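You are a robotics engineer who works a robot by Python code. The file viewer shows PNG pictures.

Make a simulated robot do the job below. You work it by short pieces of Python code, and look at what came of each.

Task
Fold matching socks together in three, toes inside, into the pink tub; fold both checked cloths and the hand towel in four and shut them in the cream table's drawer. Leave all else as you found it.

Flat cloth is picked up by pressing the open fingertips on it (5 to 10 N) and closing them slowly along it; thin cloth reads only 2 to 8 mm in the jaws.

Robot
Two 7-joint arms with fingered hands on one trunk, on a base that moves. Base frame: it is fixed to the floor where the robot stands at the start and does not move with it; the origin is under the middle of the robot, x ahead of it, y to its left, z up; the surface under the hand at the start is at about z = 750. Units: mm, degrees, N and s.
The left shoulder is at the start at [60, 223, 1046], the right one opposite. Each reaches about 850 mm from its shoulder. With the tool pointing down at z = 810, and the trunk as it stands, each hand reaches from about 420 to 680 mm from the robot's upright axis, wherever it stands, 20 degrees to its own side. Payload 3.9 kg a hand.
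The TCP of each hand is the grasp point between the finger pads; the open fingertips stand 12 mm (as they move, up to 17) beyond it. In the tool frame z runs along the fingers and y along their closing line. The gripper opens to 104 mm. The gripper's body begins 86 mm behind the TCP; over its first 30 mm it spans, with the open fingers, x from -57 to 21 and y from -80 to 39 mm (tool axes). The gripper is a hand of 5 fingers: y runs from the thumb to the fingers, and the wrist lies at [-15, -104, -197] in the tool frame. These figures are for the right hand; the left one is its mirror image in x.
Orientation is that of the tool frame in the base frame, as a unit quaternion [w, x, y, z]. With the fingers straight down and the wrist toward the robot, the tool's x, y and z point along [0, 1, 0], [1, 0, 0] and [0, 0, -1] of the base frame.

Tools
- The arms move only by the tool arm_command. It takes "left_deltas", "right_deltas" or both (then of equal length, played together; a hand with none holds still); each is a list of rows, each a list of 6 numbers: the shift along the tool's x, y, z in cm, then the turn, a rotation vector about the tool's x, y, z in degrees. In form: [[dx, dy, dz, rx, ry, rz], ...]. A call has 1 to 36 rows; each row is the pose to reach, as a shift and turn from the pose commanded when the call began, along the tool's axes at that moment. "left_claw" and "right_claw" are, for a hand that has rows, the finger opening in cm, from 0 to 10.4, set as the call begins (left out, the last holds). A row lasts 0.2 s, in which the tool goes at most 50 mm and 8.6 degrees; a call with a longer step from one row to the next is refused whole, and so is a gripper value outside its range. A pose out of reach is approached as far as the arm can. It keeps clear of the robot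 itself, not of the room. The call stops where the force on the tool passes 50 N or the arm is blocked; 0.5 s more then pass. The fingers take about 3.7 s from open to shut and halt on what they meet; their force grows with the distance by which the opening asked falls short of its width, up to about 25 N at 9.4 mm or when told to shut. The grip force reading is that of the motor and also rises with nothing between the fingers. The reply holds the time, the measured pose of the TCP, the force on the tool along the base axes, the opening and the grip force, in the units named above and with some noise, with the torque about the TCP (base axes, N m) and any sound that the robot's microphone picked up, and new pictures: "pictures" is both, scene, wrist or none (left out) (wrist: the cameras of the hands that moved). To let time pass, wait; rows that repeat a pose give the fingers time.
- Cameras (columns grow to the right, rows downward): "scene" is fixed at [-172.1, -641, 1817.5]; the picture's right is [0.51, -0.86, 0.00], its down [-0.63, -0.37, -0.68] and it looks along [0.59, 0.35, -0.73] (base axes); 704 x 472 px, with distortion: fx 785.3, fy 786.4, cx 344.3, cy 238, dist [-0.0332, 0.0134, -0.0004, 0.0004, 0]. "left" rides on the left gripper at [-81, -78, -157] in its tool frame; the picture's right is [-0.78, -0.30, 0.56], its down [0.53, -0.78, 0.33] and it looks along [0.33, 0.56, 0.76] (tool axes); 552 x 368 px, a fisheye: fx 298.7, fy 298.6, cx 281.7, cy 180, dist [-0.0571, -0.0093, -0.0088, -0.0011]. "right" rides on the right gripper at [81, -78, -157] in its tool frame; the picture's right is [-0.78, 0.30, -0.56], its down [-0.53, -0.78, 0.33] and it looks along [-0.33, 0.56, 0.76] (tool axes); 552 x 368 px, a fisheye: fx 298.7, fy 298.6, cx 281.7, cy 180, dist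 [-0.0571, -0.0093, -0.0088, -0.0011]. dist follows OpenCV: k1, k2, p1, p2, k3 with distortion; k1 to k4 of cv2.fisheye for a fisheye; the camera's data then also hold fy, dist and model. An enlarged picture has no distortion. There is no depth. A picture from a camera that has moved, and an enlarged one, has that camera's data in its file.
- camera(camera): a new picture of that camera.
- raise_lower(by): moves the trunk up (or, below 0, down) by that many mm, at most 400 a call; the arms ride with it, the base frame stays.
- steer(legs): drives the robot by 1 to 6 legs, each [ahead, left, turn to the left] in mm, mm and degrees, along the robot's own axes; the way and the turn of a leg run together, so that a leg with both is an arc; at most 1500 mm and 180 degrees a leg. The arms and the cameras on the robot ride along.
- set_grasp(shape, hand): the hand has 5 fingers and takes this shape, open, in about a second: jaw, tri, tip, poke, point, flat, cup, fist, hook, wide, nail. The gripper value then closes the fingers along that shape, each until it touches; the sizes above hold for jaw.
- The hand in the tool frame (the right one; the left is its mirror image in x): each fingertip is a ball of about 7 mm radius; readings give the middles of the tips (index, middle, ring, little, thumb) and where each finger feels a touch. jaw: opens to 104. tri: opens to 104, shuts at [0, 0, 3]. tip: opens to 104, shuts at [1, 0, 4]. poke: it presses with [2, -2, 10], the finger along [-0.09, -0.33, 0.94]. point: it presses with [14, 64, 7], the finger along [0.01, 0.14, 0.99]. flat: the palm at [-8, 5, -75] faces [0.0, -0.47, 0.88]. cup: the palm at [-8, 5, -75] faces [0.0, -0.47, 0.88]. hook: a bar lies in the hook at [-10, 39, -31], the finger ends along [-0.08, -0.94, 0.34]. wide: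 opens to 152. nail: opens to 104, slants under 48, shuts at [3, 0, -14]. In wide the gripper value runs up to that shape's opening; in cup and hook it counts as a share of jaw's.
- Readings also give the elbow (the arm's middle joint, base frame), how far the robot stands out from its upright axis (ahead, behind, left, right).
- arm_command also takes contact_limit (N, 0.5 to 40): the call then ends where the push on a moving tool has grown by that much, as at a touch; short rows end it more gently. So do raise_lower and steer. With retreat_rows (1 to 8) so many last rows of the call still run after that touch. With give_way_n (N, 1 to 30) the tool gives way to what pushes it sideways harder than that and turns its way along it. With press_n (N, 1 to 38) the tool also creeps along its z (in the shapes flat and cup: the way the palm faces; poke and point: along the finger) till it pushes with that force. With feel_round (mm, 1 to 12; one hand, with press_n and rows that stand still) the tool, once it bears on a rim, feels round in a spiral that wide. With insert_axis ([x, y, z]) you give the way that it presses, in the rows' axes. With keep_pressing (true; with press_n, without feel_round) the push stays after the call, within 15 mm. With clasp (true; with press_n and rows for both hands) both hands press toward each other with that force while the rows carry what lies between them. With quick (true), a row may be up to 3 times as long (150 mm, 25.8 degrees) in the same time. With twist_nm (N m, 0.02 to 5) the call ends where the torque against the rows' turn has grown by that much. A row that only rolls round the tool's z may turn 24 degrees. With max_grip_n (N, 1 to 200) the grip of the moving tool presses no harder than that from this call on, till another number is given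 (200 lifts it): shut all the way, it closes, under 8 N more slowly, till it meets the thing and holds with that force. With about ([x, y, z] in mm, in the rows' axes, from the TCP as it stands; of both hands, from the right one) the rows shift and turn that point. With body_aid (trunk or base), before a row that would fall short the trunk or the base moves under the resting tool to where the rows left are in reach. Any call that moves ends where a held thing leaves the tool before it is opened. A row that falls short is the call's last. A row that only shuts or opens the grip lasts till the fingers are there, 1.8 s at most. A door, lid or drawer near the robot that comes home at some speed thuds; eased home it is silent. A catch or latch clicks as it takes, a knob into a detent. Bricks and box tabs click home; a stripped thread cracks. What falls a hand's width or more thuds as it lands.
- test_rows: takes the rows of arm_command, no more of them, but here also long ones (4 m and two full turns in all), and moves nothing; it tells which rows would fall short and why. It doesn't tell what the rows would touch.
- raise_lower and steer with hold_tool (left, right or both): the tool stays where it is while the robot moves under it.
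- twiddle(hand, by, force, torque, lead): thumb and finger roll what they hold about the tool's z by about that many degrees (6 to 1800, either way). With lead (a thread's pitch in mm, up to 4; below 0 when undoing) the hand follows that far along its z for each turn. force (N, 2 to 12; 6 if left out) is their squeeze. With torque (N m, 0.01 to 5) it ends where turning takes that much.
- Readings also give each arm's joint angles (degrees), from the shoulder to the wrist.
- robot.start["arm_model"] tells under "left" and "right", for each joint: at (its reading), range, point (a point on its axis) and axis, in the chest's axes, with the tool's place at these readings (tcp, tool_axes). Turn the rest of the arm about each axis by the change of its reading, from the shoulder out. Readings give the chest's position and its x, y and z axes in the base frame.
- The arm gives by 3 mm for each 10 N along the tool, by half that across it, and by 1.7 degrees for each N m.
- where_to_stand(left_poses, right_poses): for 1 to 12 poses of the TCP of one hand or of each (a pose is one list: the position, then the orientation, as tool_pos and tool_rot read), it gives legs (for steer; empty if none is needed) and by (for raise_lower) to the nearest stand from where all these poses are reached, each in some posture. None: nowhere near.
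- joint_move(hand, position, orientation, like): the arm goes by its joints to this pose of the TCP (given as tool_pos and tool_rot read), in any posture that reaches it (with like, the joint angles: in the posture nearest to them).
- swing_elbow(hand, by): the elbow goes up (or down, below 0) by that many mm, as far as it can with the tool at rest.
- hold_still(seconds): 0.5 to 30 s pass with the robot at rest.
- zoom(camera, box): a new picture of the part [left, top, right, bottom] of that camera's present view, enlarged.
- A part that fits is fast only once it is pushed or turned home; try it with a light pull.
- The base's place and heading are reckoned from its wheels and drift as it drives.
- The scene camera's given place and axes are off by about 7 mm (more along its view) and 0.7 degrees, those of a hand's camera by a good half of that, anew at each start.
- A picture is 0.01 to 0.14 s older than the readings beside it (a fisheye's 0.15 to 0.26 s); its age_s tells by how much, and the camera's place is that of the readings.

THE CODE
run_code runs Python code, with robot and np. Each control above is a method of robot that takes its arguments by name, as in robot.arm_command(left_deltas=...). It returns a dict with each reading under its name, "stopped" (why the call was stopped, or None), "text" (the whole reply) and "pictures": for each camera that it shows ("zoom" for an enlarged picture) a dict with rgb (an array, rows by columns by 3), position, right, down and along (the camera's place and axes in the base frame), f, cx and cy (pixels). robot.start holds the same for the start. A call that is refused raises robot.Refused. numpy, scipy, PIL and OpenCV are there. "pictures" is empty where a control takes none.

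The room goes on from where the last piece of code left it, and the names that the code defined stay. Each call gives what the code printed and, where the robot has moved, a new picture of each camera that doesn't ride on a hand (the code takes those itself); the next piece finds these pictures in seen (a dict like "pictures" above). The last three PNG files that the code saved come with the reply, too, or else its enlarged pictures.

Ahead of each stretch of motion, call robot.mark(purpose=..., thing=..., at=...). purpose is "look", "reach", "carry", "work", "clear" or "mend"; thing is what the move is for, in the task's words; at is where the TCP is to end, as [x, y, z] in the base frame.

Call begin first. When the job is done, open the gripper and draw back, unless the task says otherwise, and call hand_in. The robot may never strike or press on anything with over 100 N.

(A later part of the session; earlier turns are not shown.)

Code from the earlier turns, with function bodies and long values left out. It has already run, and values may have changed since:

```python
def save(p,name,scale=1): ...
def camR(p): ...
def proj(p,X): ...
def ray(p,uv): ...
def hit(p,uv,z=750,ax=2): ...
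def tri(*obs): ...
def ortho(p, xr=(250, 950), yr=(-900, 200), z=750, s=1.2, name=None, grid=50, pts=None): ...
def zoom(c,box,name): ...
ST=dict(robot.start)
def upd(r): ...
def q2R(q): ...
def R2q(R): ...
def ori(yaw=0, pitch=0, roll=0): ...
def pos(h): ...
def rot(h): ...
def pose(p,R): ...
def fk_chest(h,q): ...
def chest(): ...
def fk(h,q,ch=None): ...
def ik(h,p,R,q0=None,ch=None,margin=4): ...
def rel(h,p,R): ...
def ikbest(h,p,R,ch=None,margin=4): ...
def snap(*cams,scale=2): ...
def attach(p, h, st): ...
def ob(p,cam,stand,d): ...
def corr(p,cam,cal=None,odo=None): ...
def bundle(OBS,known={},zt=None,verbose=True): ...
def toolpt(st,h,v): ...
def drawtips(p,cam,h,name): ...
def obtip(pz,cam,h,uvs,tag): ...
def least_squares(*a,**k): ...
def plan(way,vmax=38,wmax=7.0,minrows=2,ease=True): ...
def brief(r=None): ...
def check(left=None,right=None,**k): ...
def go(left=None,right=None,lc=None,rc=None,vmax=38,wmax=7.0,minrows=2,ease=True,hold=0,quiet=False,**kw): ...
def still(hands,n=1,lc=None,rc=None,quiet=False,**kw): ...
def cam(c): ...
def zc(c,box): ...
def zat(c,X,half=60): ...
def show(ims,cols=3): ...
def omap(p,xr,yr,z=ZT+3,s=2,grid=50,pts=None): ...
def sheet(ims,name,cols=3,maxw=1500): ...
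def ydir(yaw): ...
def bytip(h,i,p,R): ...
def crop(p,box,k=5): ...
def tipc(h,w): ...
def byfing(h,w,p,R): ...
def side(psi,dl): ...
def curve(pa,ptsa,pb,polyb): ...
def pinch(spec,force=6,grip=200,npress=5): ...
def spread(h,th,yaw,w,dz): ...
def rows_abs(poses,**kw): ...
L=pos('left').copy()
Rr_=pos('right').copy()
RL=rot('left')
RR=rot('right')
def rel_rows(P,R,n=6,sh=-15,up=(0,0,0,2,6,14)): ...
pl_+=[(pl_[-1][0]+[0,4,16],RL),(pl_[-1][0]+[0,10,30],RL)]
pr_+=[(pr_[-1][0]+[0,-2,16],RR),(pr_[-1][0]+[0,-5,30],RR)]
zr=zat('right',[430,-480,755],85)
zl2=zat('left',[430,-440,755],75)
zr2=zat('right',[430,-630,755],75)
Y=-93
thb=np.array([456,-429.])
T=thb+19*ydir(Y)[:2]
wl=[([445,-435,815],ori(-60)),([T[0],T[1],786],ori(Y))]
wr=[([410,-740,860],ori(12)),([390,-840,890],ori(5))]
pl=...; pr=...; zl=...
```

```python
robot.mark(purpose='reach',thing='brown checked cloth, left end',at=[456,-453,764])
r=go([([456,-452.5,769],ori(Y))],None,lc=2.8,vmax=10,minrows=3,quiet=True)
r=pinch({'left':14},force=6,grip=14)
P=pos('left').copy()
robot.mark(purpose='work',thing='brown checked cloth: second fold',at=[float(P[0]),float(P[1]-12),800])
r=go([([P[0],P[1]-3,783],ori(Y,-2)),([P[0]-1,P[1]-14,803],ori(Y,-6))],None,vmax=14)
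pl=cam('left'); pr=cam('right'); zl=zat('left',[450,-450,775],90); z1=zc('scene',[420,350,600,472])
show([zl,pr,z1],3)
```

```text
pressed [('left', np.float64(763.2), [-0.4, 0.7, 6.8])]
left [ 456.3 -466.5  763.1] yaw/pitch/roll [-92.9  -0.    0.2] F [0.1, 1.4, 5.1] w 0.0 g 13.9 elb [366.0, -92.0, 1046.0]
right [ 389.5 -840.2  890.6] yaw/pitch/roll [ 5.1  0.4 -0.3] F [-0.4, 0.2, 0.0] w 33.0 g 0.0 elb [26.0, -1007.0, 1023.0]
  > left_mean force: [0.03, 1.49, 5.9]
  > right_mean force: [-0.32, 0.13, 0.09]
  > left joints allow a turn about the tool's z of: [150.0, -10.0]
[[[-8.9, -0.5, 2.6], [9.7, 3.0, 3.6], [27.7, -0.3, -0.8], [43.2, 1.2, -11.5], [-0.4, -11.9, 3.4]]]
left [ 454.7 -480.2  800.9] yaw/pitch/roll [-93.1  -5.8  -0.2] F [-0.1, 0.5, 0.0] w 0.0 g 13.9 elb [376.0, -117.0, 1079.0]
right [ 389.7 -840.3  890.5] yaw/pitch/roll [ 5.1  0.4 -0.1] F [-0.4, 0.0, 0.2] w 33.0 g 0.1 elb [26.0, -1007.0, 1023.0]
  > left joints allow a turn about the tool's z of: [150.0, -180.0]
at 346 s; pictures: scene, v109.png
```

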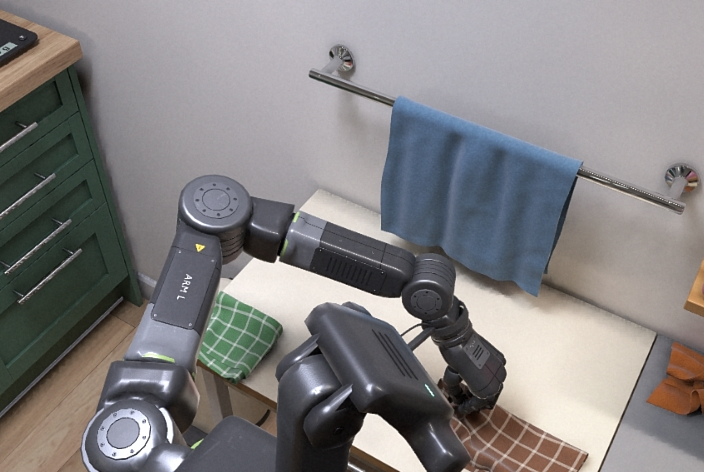

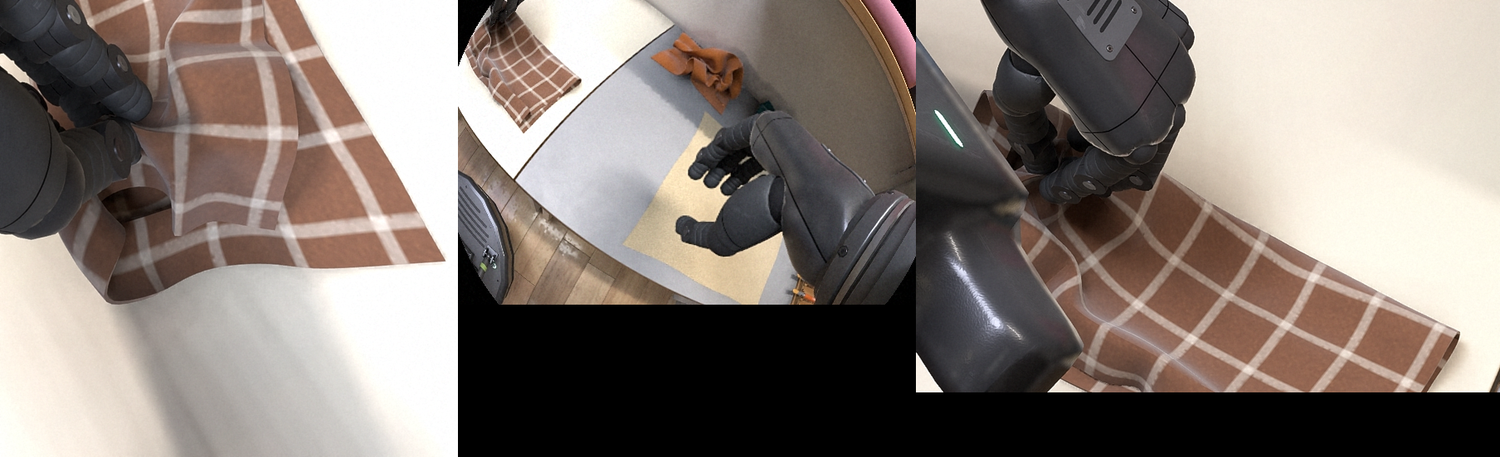

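```python
robot.mark(purpose='mend',thing='brown checked cloth, left end',at=[457,-449,773])
r=go([([456,-468,785],ori(Y,-2)),([456.3,-465.5,772],ori(Y))],None,vmax=14,quiet=True)
P=pos('left').copy(); R=ori(Y)
r=rows_abs({'left':[(P+R.apply([0,-17*min(1,(i+1)/6),0])+[0,0,min(i,3)*0.7],R) for i in range(7)]},left_claw=3.6)
zl=zat('left',[450,-440,755],70)
tl=[toolpt(ST,'left',t) for t in ST['left_fingertips']]
show([np.array(omap(zl,(380,540),(-520,-380),s=3.5,grid=20,pts=tl)),zl],2); print(np.round(tl))
```

```text
left [ 457.6 -448.7  773.9] yaw/pitch/roll [-93.    0.1  -0.2] F [-0.4, 0.3, 0.1] w 35.8 g 0.0 elb [357.0, -76.0, 1048.0]
right [ 389.8 -840.2  890.5] yaw/pitch/roll [ 5.1  0.4 -0.1] F [-0.5, 0.1, 0.1] w 33.0 g 0.0 elb [26.0, -1007.0, 1025.0]
  > left joints allow a turn about the tool's z of: [150.0, -20.0]
[[ 450. -474.  770.]
 [ 467. -474.  770.]
 [ 484. -476.  773.]
 [ 499. -479.  785.]
 [ 459. -423.  771.]]
at 349 s; pictures: scene, v110.png
```

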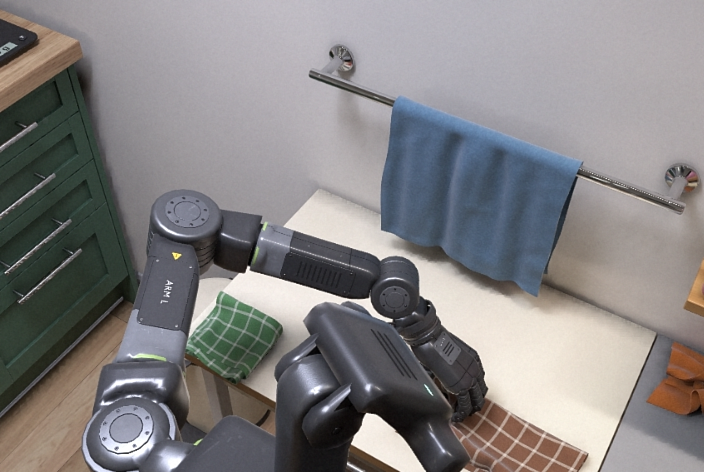

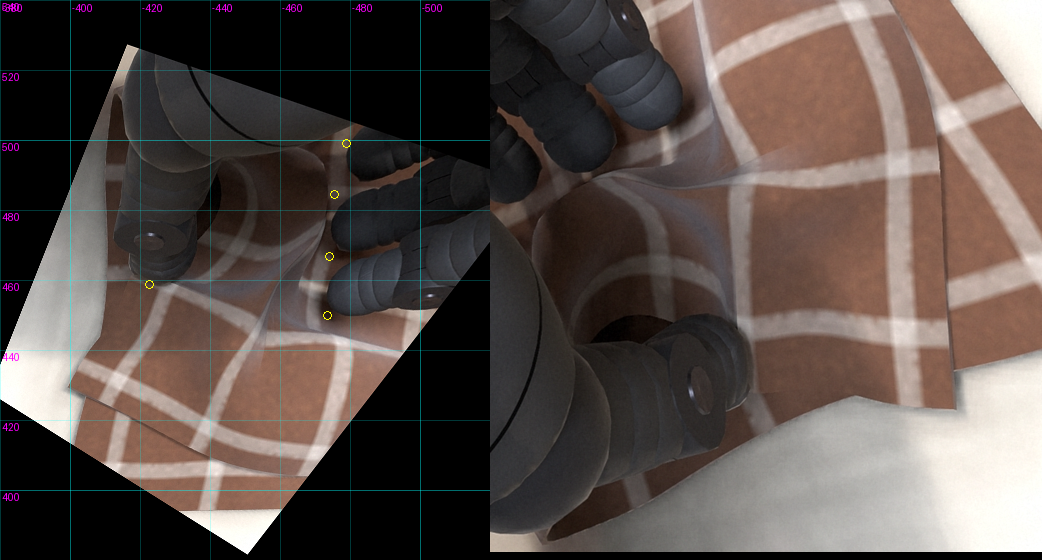

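```python
zl=zc('left',[200,100,480,368]); zr=zc('right',[0,0,170,170]); z1=zc('scene',[430,370,582,472])
pl=cam('left')
show([zl,zr,z1,np.array(omap(pl,(360,560),(-680,-370),s=2.2,grid=20))],2)
```

```text
at 349 s; pictures: v111.png
```

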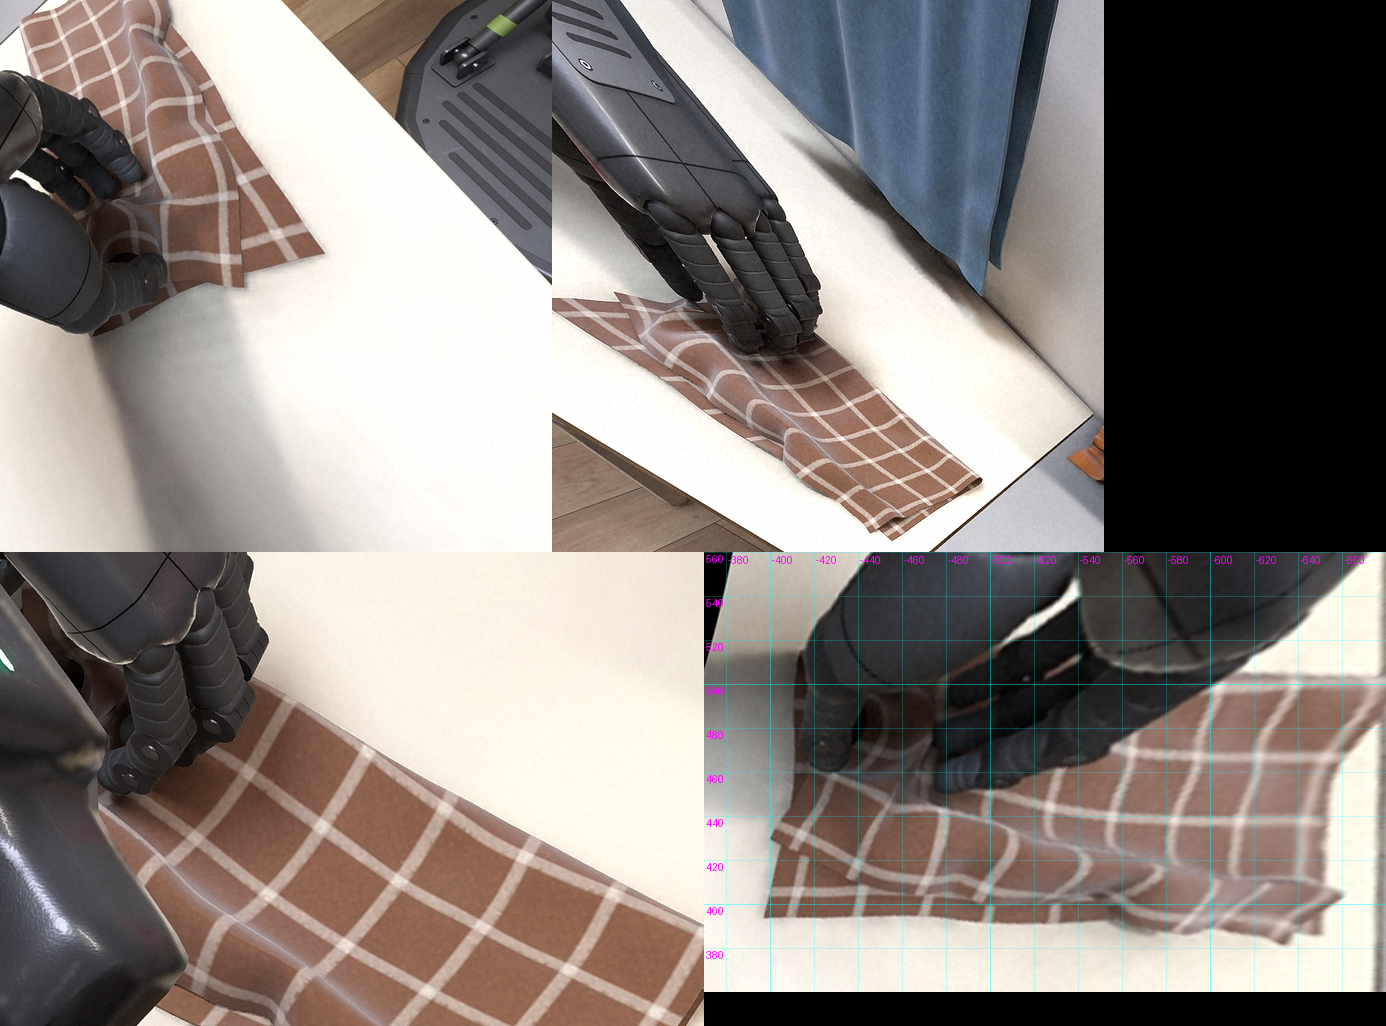

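```python
wl=[([460,-445,800],ori(-78)),([468,-428,805],ori(-35)),([470,-426,795],ori(-8))]
if check(wl,None):
    robot.mark(purpose='mend',thing='brown checked cloth, upper left corner',at=[470,-426,795])
    r=go(wl,None,lc=5.6)
    zl=zat('left',[460,-440,755],95); zr=zc('right',[0,0,150,150]); z1=zc('scene',[420,360,572,462])
    tl=[toolpt(ST,'left',t) for t in ST['left_fingertips']]
    show([np.array(omap(zl,(380,540),(-520,-380),s=3.5,grid=20,pts=tl)),zl,zr,z1],2); print(np.round(tl))
```

```text
15 rows: every row is in reach
left [ 469.8 -425.8  794.8] yaw/pitch/roll [-8.1  0.2  0.1] F [-0.4, 0.3, 0.3] w 54.4 g 0.0 elb [370.0, -105.0, 1080.0]
right [ 389.7 -840.3  890.5] yaw/pitch/roll [ 5.1  0.4 -0.1] F [-0.3, 0.1, 0.3] w 33.0 g 0.1 elb [26.0, -1007.0, 1024.0]
  > left joints allow a turn about the tool's z of: [50.0, -100.0]
[[ 504. -437.  790.]
 [ 506. -420.  791.]
 [ 509. -403.  796.]
 [ 513. -389.  808.]
 [ 434. -420.  791.]]
at 352 s; pictures: scene, v112.png
```

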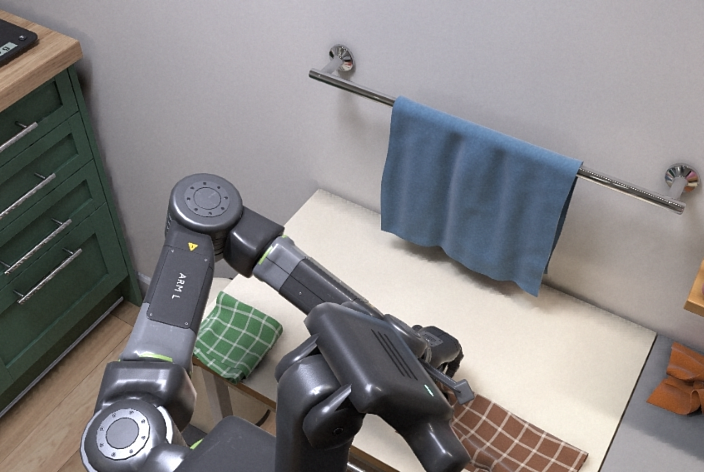

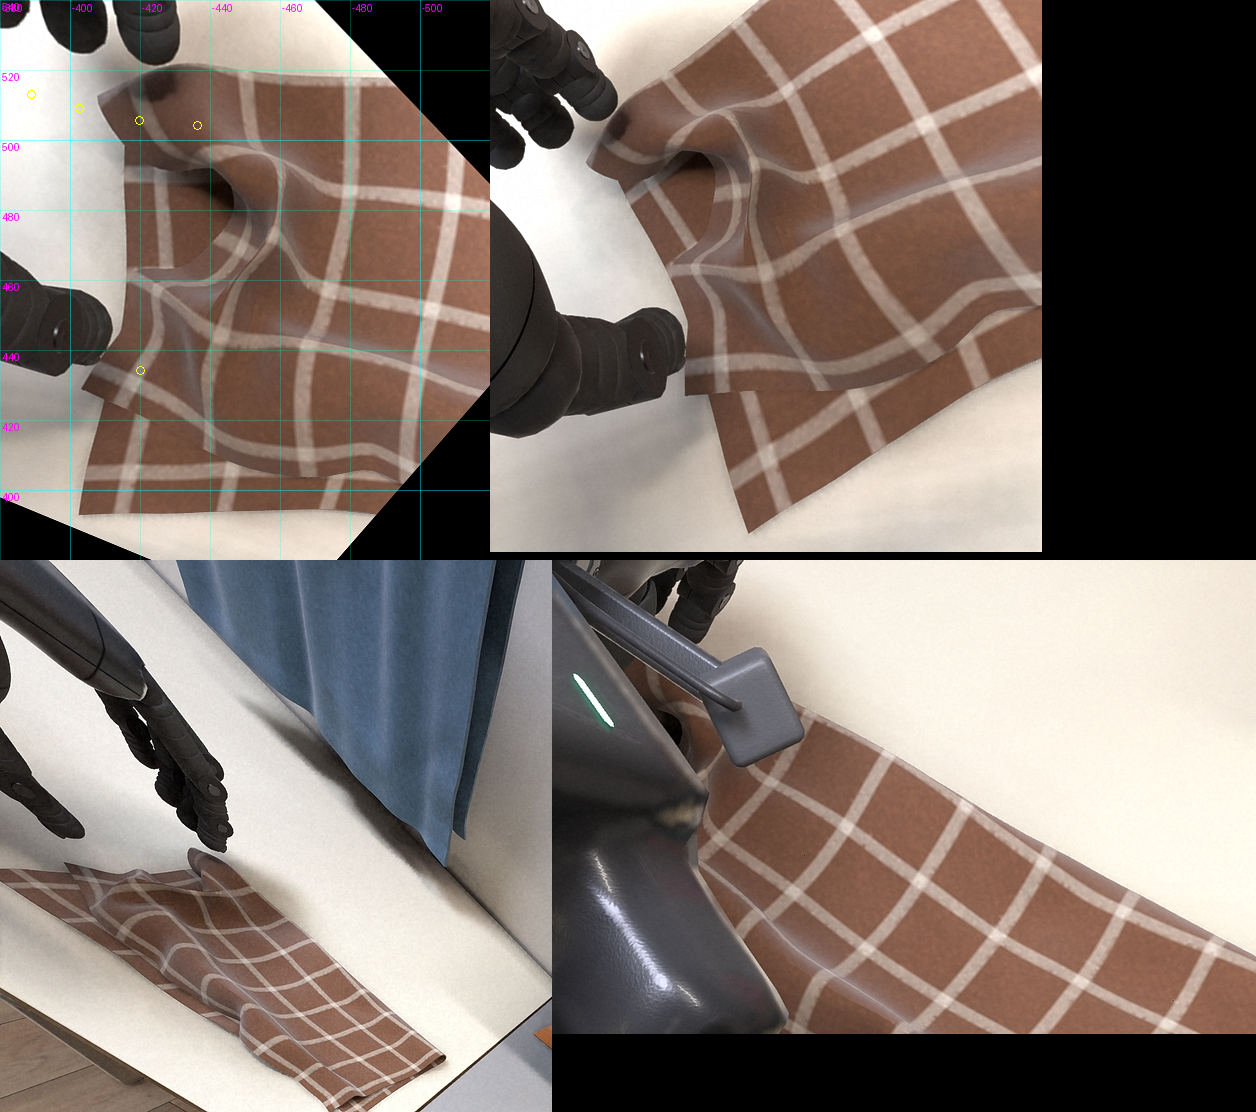

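```python
R=ori(-8,-0.5)
robot.mark(purpose='mend',thing='brown checked cloth, upper left corner',at=[456,-425,763])
r=go([([471.5,-427.5,768],R)],None,vmax=12,minrows=3,quiet=True)
r=still(['left'],4,press_n=4,quiet=True); print(pos('left'),ST['left_wrist_force'])
n=8
r=upd(robot.arm_command(left_deltas=[[0,-1.6*min(1,(i+1)/6),0,0,0,0] for i in range(n)],left_claw=8.7,press_n=4)); brief(r)
zl=zat('left',[455,-440,755],110)
tl=[toolpt(ST,'left',t) for t in ST['left_fingertips']]
show([np.array(omap(zl,(370,540),(-520,-380),s=3.2,grid=20,pts=tl)),zl],2); print(np.round(tl))
```

```text
[ 471.8 -428.1  763.2] [-0.4, 0.5, 3.2]
left [ 456.5 -425.5  762.7] yaw/pitch/roll [-8.2 -0.3  0.1] F [0.8, 0.2, 4.4] w 80.3 g 1.0 elb [373.0, -108.0, 1059.0]
right [ 389.5 -840.3  890.6] yaw/pitch/roll [ 5.1  0.4 -0.1] F [-0.4, 0.3, 0.1] w 33.0 g 0.0 elb [26.0, -1007.0, 1024.0]
  > left_mean force: [0.73, -0.02, 4.05]
  > right_mean force: [-0.36, 0.25, 0.16]
  > left joints allow a turn about the tool's z of: [50.0, -90.0]
[[ 503. -438.  758.]
 [ 509. -422.  759.]
 [ 504. -405.  762.]
 [ 507. -390.  776.]
 [ 412. -419.  760.]]
at 357 s; pictures: scene, v113.png
```

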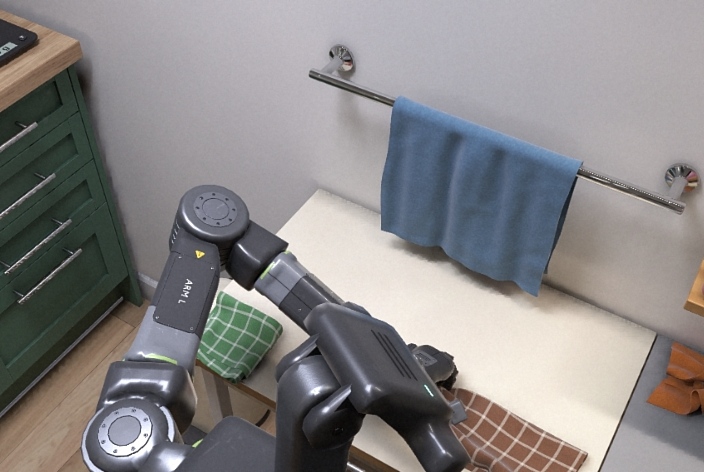

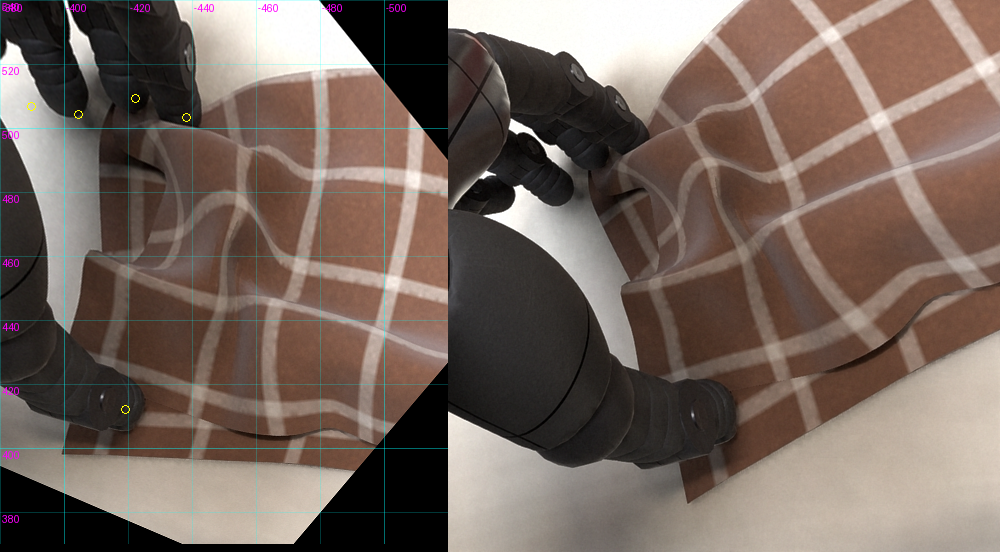

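```python
print(r['text'])
zr=zc('right',[0,0,130,130]); z1=zc('scene',[430,370,552,452]); zl=zat('left',[490,-430,755],50)
show([zr,zl],2)
```

```text
time_s: 356.6
left_tool_pos: [456.5, -425.5, 762.7]
left_tool_rot: [-0.003, 0.756, 0.655, -0.001]
left_wrist_force: [0.8, 0.2, 4.4]
left_mean force: [0.73, -0.02, 4.05]
left_torque: [-0.06, -0.21, -0.03]
left_grip_width: 80.3
left_grip_force: 1.0
left_shape: jaw
left_fingertips: [[-6.1, 48.1, 4.0], [10.7, 51.6, 3.9], [27.4, 44.2, 0.3], [42.5, 44.4, -13.5], [-0.1, -44.8, 2.5]]
left_joint angles: [103.6, 26.6, -111.5, 122.9, 43.5, -74.9, 100.7]
left_elbow: [373.0, -108.0, 1059.0]
right_tool_pos: [389.5, -840.3, 890.6]
right_tool_rot: [0.003, 0.675, 0.738, 0.002]
right_wrist_force: [-0.4, 0.3, 0.1]
right_mean force: [-0.36, 0.25, 0.16]
right_torque: [-0.04, -0.04, -0.03]
right_grip_width: 33.0
right_grip_force: 0.0
right_shape: jaw
right_fingertips: [[5.7, 23.1, 4.3], [-10.4, 23.1, 3.6], [-28.6, 24.0, 0.3], [-42.8, 26.2, -12.2], [0.0, -24.9, 2.3]]
right_joint angles: [124.9, 101.3, -102.5, 133.7, 76.9, -69.0, 29.4]
right_elbow: [26.0, -1007.0, 1024.0]
left joints allow a turn about the tool's z of: [50.0, -90.0]
trunk travel left (down, up): [-171.0, 220.0]
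robot x, y, heading: [11.6, -459.4, -0.4]
stands out: [520.0, 420.0, 420.0, 620.0]
chest position: [30.5, -460.5, 1053.2]
chest axes: [[0.9851, -0.0074, -0.1721], [0.0078, 1.0, 0.0016], [0.1721, -0.0029, 0.9851]]
at 357 s; pictures: v114.png
```

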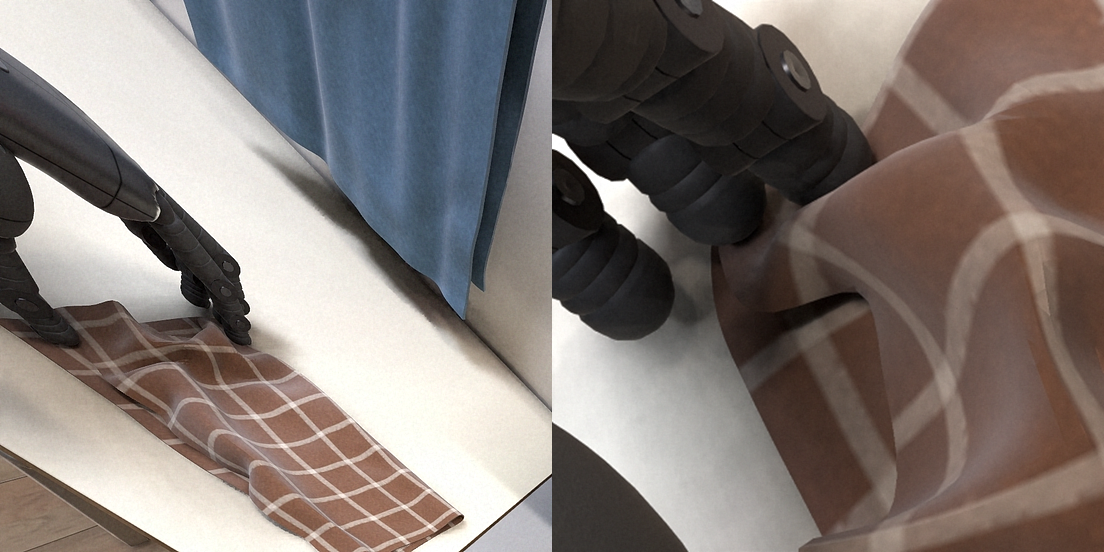

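```python
ft=ST['left_fingertips']; F=toolpt(ST,'left',(np.array(ft[0])+np.array(ft[1]))/2); print(F)
def fpose(F,w,yaw,p,dz=0): 
    R=ori(yaw,p); return (np.array(F)+[0,0,dz]-R.apply([2.3,w/2+8.5,4]),R)
def share(h):
    Fz=np.array(ST[h+'_wrist_force']); T=np.array(ST[h+'_torque']); y=rot(h).apply([0,1,0]); x=np.cross(y,[0,0,1])
    return round(float(Fz[2]),1), 'lever along y (mm):', round(float(1000*(T@x)/max(Fz[2],.3)),1)
print(share('left'))
ws=[80,74,68,62,56,54,54,54,54]; pp=[-5,-7,-8,-8,-8,-6,-2,1.5,2.5]
robot.mark(purpose='mend',thing='brown checked cloth, upper left corner',at=[471,-428,763])
r=rows_abs({'left':[fpose(F,w,-8,p,0.3) for w,p in zip(ws,pp)]+[fpose(F,54,-8,2.5,0.3)]},left_claw=5.4)
print(share('left')); tl=[toolpt(ST,'left',t) for t in ST['left_fingertips']]; print(np.round(tl,1))
zl=zat('left',[455,-440,755],110)
show([np.array(omap(zl,(370,540),(-520,-380),s=3.2,grid=20,pts=tl)),zl],2)
```

```text
[ 506.14709621 -430.31044329  758.46438039]
(4.4, 'lever along y (mm):', 49.2)
STOPPED: stopped in row 6 (left hand): the held thing left the tool; the commanded pose is now the measured one
left [ 470.3 -427.9  766.9] yaw/pitch/roll [-7.9 -6.6 -0.2] F [-0.6, 0.4, 1.2] w 54.1 g 0.1 elb [374.0, -111.0, 1065.0]
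right [ 389.7 -840.4  890.5] yaw/pitch/roll [ 5.1  0.4 -0.1] F [-0.3, 0.2, 0.2] w 33.0 g 0.0 elb [26.0, -1007.0, 1024.0]
  > left joints allow a turn about the tool's z of: [230.0, -100.0]
  > stopped in row 6 (left hand): the held thing left the tool; the commanded pose is now the measured one
(1.2, 'lever along y (mm):', 41.9)
[[ 502.4 -437.8  758.8]
 [ 505.2 -421.5  758.8]
 [ 508.4 -405.3  762.2]
 [ 512.8 -390.2  775.1]
 [ 435.6 -424.1  767.4]]
at 359 s; pictures: scene, v115.png
```

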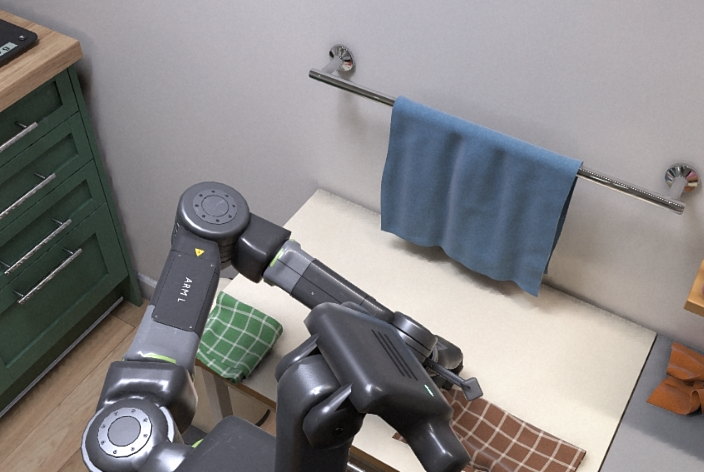

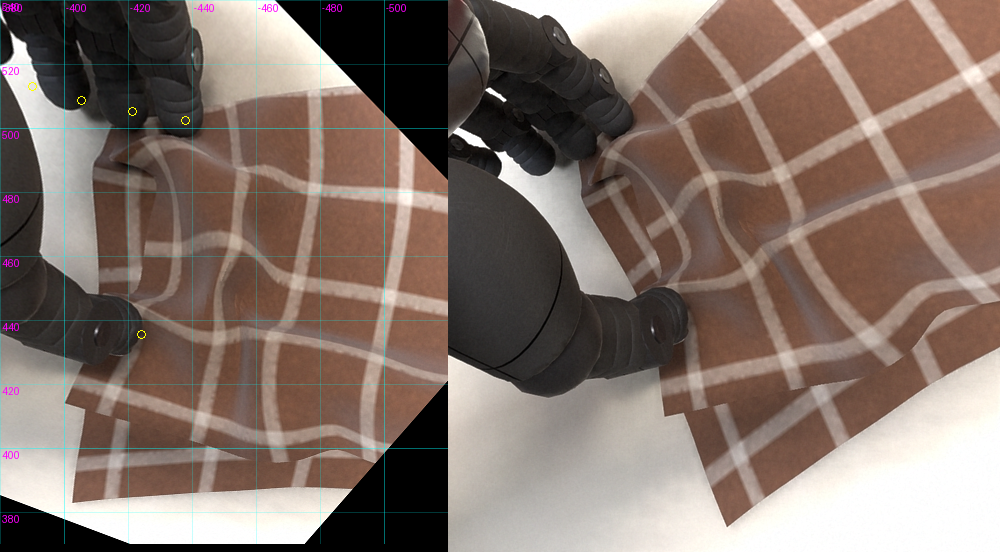

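```python
F2=np.array([497.5,-432,758.5])
robot.mark(purpose='mend',thing='brown checked cloth, upper left corner',at=[449,-427,763])
r=rows_abs({'left':[fpose([501,-430.5,764],54,-8,-4),fpose([498,-432,766],54,-8,0),fpose([497.5,-432,763],54,-8,2.2),fpose([497.5,-432,761],54,-8,2.2)]})
r=still(['left'],4,press_n=6,quiet=True); print(pos('left'),share('left'))
```

```text
left [ 462.  -429.1  764.4] yaw/pitch/roll [-8.   2.  -0.1] F [-0.2, 0.2, 4.1] w 54.4 g 0.0 elb [374.0, -110.0, 1054.0]
right [ 389.5 -840.4  890.8] yaw/pitch/roll [ 5.1  0.4 -0.1] F [-0.4, 0.1, 0.0] w 33.0 g 0.1 elb [26.0, -1007.0, 1024.0]
  > left joints allow a turn about the tool's z of: [60.0, -90.0]
[ 462.  -429.1  764.4] (7.9, 'lever along y (mm):', -37.6)
at 361 s; pictures: scene
```

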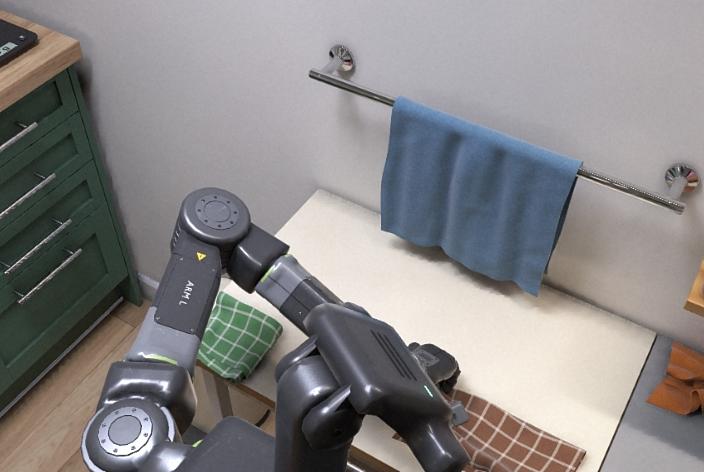

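```python
P=pos('left').copy()
r=upd(robot.arm_command(left_deltas=[rel('left',P+[0,0,-0.8],ori(-8,0.4))]*2,press_n=7)); print(pos('left'),share('left'))
Fz,_,lev=share('left')
if abs(lev)<30:
    r=upd(robot.arm_command(left_deltas=[[0,-1.45*min(1,(i+1)/6),0,0,0,0] for i in range(9)],left_claw=8.6,press_n=7)); brief(r); print(share('left'))
tl=[toolpt(ST,'left',t) for t in ST['left_fingertips']]; print(np.round(tl,1))
zl=zat('left',[455,-440,755],110)
show([np.array(omap(zl,(350,540),(-520,-380),s=2.9,grid=20,pts=tl)),zl],2)
```

```text
[ 461.9 -428.9  763.2] (4.6, 'lever along y (mm):', -21.2)
left [ 447.1 -427.6  762.1] yaw/pitch/roll [-8.   0.3  0. ] F [-1.6, -0.3, 7.5] w 86.1 g 0.0 elb [374.0, -109.0, 1052.0]
right [ 389.  -840.3  890.8] yaw/pitch/roll [ 5.1  0.4 -0.1] F [-0.3, 0.0, 0.2] w 33.0 g 0.1 elb [26.0, -1007.0, 1024.0]
  > left_mean force: [-0.95, -0.36, 7.61]
  > right_mean force: [-0.34, 0.22, 0.14]
  > left joints allow a turn about the tool's z of: [60.0, -90.0]
(7.5, 'lever along y (mm):', -55.8)
[[ 496.1 -440.3  758.2]
 [ 498.1 -423.9  758.2]
 [ 501.9 -407.2  763.2]
 [ 503.9 -391.8  778.5]
 [ 395.3 -419.7  759.3]]
at 364 s; pictures: scene, v116.png
```

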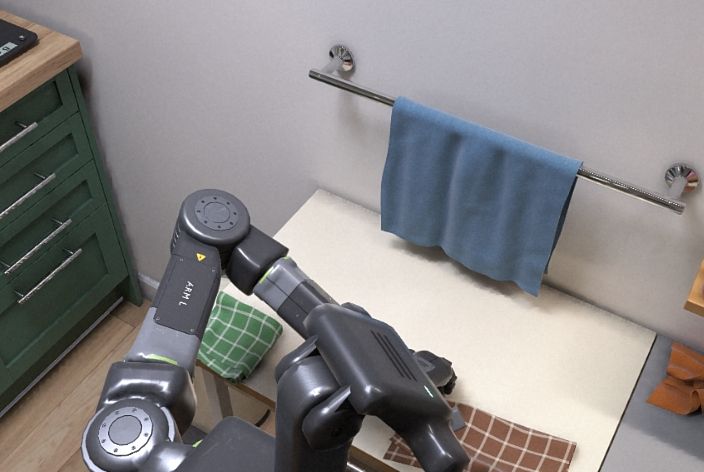

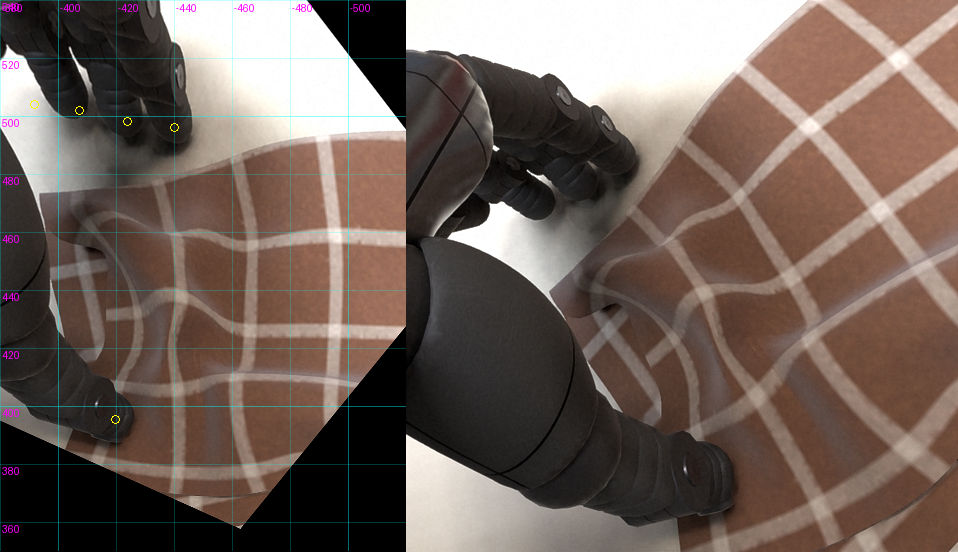

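```python
th=toolpt(ST,'left',ST['left_fingertips'][4]); th[2]=760.0
def tpose(th,w,yaw,p):
    R=ori(yaw,p); return (np.array(th)-R.apply([0,-(w/2+7.5),2.5]),R)
robot.mark(purpose='mend',thing='brown checked cloth, upper left corner',at=[430,-426,763])
r=rows_abs({'left':[tpose(th,86,-10,7),tpose(th,86,-12,14)]})
r=rows_abs({'left':[tpose(th,w,-14,p) for w,p in zip([80,74,68,62,56,54,54,54,54],[16,18,19,19,18,13,7,2,-0.3])]},left_claw=5.4)
if not r['stopped']:
    r=still(['left'],4,press_n=11,quiet=True)
print(pos('left'),share('left'))
tl=[toolpt(ST,'left',t) for t in ST['left_fingertips']]; print(np.round(tl,1))
zl=zat('left',[425,-440,755],120)
show([np.array(omap(zl,(330,520),(-520,-370),s=2.9,grid=20,pts=tl)),zl],2)
```

```text
left [ 442.  -429.9  774.6] yaw/pitch/roll [-11.9  13.9   0.2] F [-1.4, 0.2, 6.7] w 85.4 g 0.0 elb [372.0, -106.0, 1040.0]
right [ 389.  -840.5  890.8] yaw/pitch/roll [ 5.1  0.6 -0.1] F [-0.4, 0.1, 0.1] w 33.0 g 0.0 elb [26.0, -1007.0, 1024.0]
  > left joints allow a turn about the tool's z of: [80.0, -70.0]
left [ 430.8 -428.2  763. ] yaw/pitch/roll [-14.    0.4  -0.2] F [1.7, 0.2, 7.3] w 57.0 g 3.7 elb [370.0, -102.0, 1058.0]
right [ 389.5 -840.2  890.6] yaw/pitch/roll [ 5.1  0.4 -0.3] F [-0.4, 0.3, 0.0] w 33.0 g 0.1 elb [26.0, -1007.0, 1024.0]
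  > left joints allow a turn about the tool's z of: [60.0, -90.0]
[ 430.3 -428.5  762.7] (10.3, 'lever along y (mm):', -14.8)
[[ 452.8 -440.2  758.7]
 [ 458.  -423.2  759.4]
 [ 456.4 -407.4  762.6]
 [ 462.  -391.7  774.8]
 [ 404.9 -422.   761. ]]
at 369 s; pictures: scene, v117.png
```

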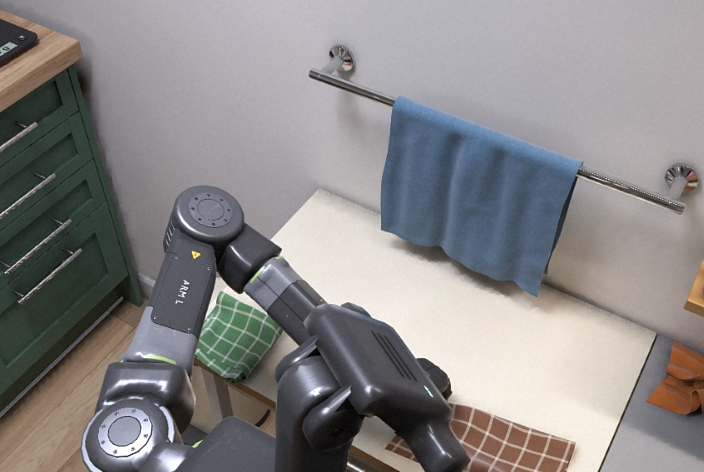

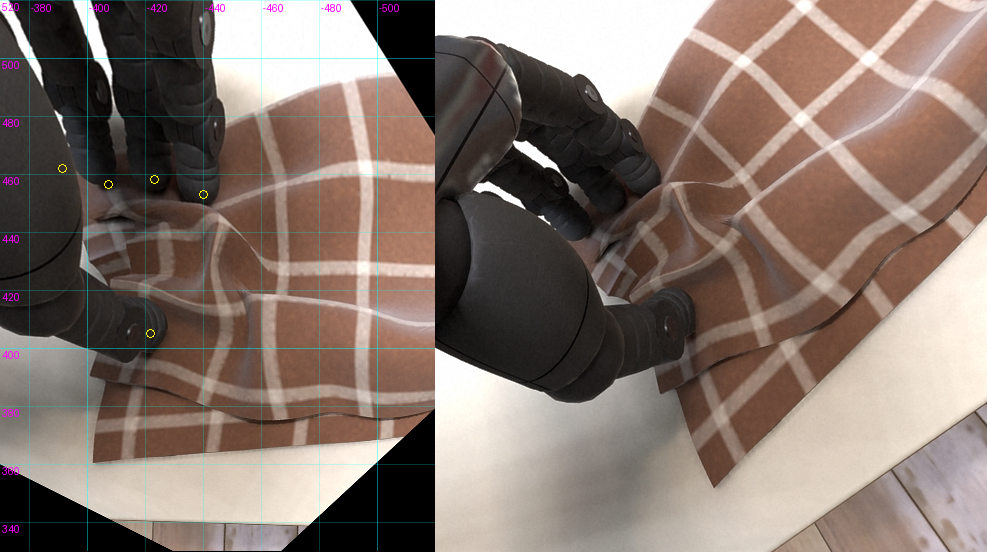

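```python
print(ST['left_grip_width'],ST['left_grip_force'],ST['left_fingertips'])
P=pos('left').copy(); R=ori(-14,-0.7); y=ydir(-14)
ft=np.array(ST['left_fingertips']); span=(ft[0,1]+ft[1,1])/2-ft[4,1]; print('span',span)
sh=[2.8,5.6,8.4,10,7.5,4.7,2,-1,-3.5,-3.5,-3.5]
robot.mark(purpose='mend',thing='brown checked cloth, upper left corner',at=[427,-427,763])
r=rows_abs({'left':[(P+y*s,R) for s in sh]},left_claw=round((span-15+48)/10,1),press_n=11)
print(share('left'))
tl=[toolpt(ST,'left',t) for t in ST['left_fingertips']]; print(np.round(tl,1))
zl=zat('left',[415,-440,755],125)
show([np.array(omap(zl,(330,520),(-520,-370),s=2.9,grid=20,pts=tl)),zl],2)
```

```text
38.4 0.9 [[-5.9, 24.6, 4.2], [11.8, 25.6, 3.4], [26.8, 20.2, 0.1], [43.3, 22.0, -12.2], [0.2, -26.2, 1.5]]
span 51.3
Traceback (most recent call last):
  File "code134", line 6, in <module>
    r=rows_abs({'left':[(P+y*s,R) for s in sh]},left_claw=round((span-15+48)/10,1),press_n=11)
                         ~^~~~
ValueError: operands could not be broadcast together with shapes (3,) (2,)
at 369 s; pictures: none, as the robot has not moved
```

```python
y=np.r_[ydir(-14),0]
r=rows_abs({'left':[(P+y*s,R) for s in sh]},left_claw=8.5,press_n=11)
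print(share('left'))
tl=[toolpt(ST,'left',t) for t in ST['left_fingertips']]; print(np.round(tl,1))
zl=zat('left',[415,-440,755],125)
show([np.array(omap(zl,(330,520),(-520,-370),s=2.9,grid=20,pts=tl)),zl],2)
```

```text
left [ 428.2 -428.2  762.6] yaw/pitch/roll [-14.   -0.1   0.1] F [1.3, 0.0, 9.7] w 81.3 g 1.6 elb [371.0, -102.0, 1056.0]
right [ 389.2 -840.2  890.8] yaw/pitch/roll [ 5.1  0.4 -0.3] F [-0.3, 0.2, 0.2] w 33.0 g 0.0 elb [26.0, -1007.0, 1024.0]
  > left_mean force: [0.55, -0.05, 11.52]
  > right_mean force: [-0.43, 0.11, 0.18]
  > left joints allow a turn about the tool's z of: [50.0, -90.0]
(9.7, 'lever along y (mm):', 7.5)
[[ 472.8 -445.4  758.7]
 [ 480.4 -430.3  759.5]
 [ 477.5 -410.8  763. ]
 [ 481.4 -396.9  775. ]
 [ 385.3 -417.8  759.7]]
at 371 s; pictures: scene, v118.png
```

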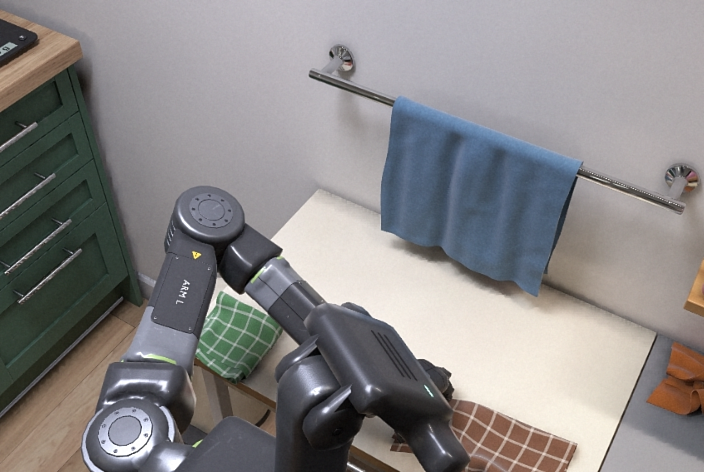

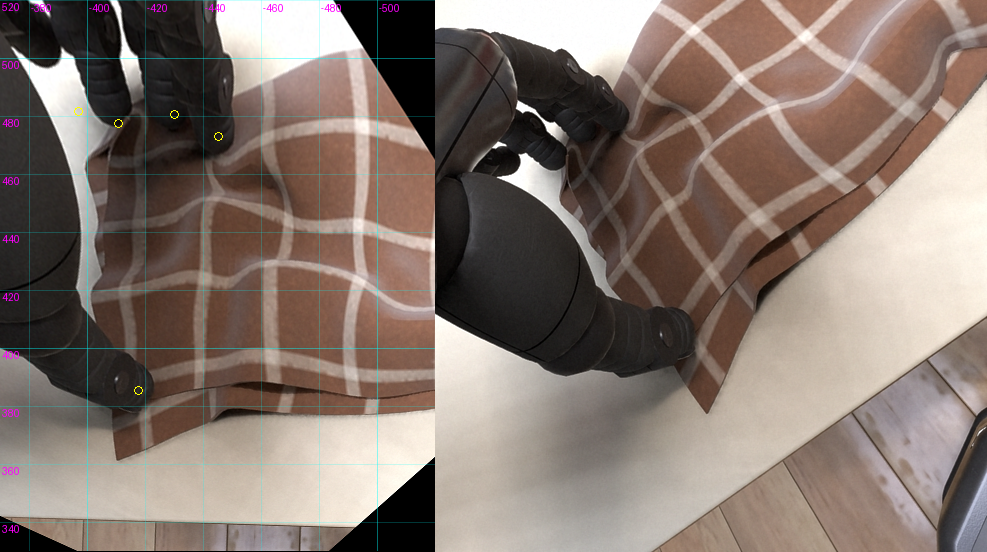

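```python
wl=[([428,-428,785],ori(-16)),([428,-432,805],ori(-50)),([428,-436,800],ori(-88))]
if check(wl,None):
    robot.mark(purpose='reach',thing='brown checked cloth, left end',at=[428,-436,800])
    r=go(wl[:1],None,vmax=14,minrows=2,quiet=True)
    r=go(wl[1:],None,lc=4.0)
    pl=cam('left'); zl=zat('left',[425,-440,755],100); zr=zc('right',[0,0,170,170]); z1=zc('scene',[380,350,600,472])
    tl=[toolpt(ST,'left',t) for t in ST['left_fingertips']]
    show([np.array(omap(zl,(340,520),(-520,-370),s=3,grid=20,pts=tl)),zr,np.array(omap(pl,(330,540),(-690,-370),s=2,grid=20)),np.array(omap(zr,(330,540),(-690,-370),s=2,grid=20))],2); print(np.round(tl))
```

```text
13 rows: every row is in reach
left [ 427.9 -436.8  799.9] yaw/pitch/roll [-87.9  -0.   -0.2] F [0.0, 0.3, 0.3] w 41.0 g 0.0 elb [344.0, -60.0, 1095.0]
right [ 389.7 -840.4  890.6] yaw/pitch/roll [ 5.1  0.4 -0.1] F [-0.2, -0.1, 0.1] w 33.0 g 0.1 elb [26.0, -1007.0, 1024.0]
  > left joints allow a turn about the tool's z of: [170.0, -10.0]
[[ 423. -464.  797.]
 [ 439. -463.  795.]
 [ 457. -463.  800.]
 [ 472. -466.  811.]
 [ 427. -408.  796.]]
at 376 s; pictures: scene, v119.png
```

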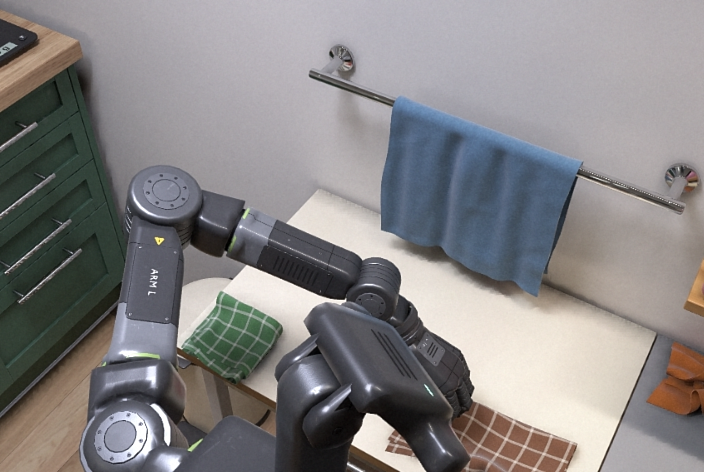

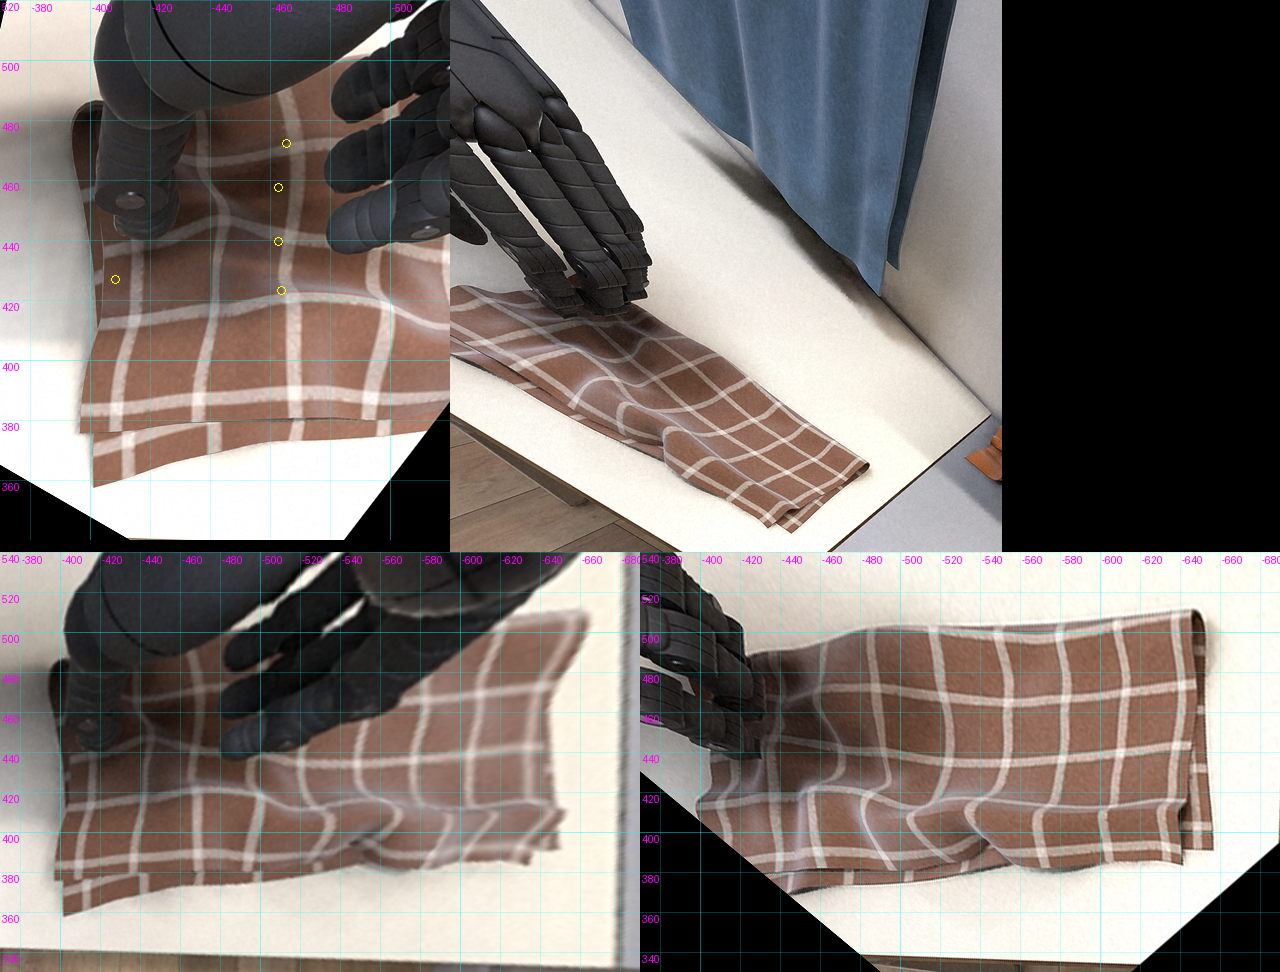

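```python
Y=-85
robot.mark(purpose='reach',thing='brown checked cloth, left end',at=[431,-439,763])
r=go([([431.5,-439.5,768],ori(Y,0.3))],None,vmax=14,minrows=3,quiet=True)
r=still(['left'],5,press_n=9,quiet=True); print(pos('left'),share('left'))
if share('left')[0]<6: r=still(['left'],3,press_n=9,quiet=True); print(pos('left'),share('left'))
zl=zat('left',[425,-435,755],80)
tl=[toolpt(ST,'left',t) for t in ST['left_fingertips']]
show([np.array(omap(zl,(350,500),(-500,-370),s=3.5,grid=20,pts=tl)),zl],2); print(np.round(tl,1))
```

```text
[ 431.8 -439.6  763.2] (11.2, 'lever along y (mm):', -29.7)
[[ 428.5 -466.9  759.9]
 [ 444.6 -464.9  758.8]
 [ 462.6 -464.1  763.3]
 [ 477.5 -466.1  774.5]
 [ 429.5 -410.3  760.4]]
at 378 s; pictures: scene, v120.png
```

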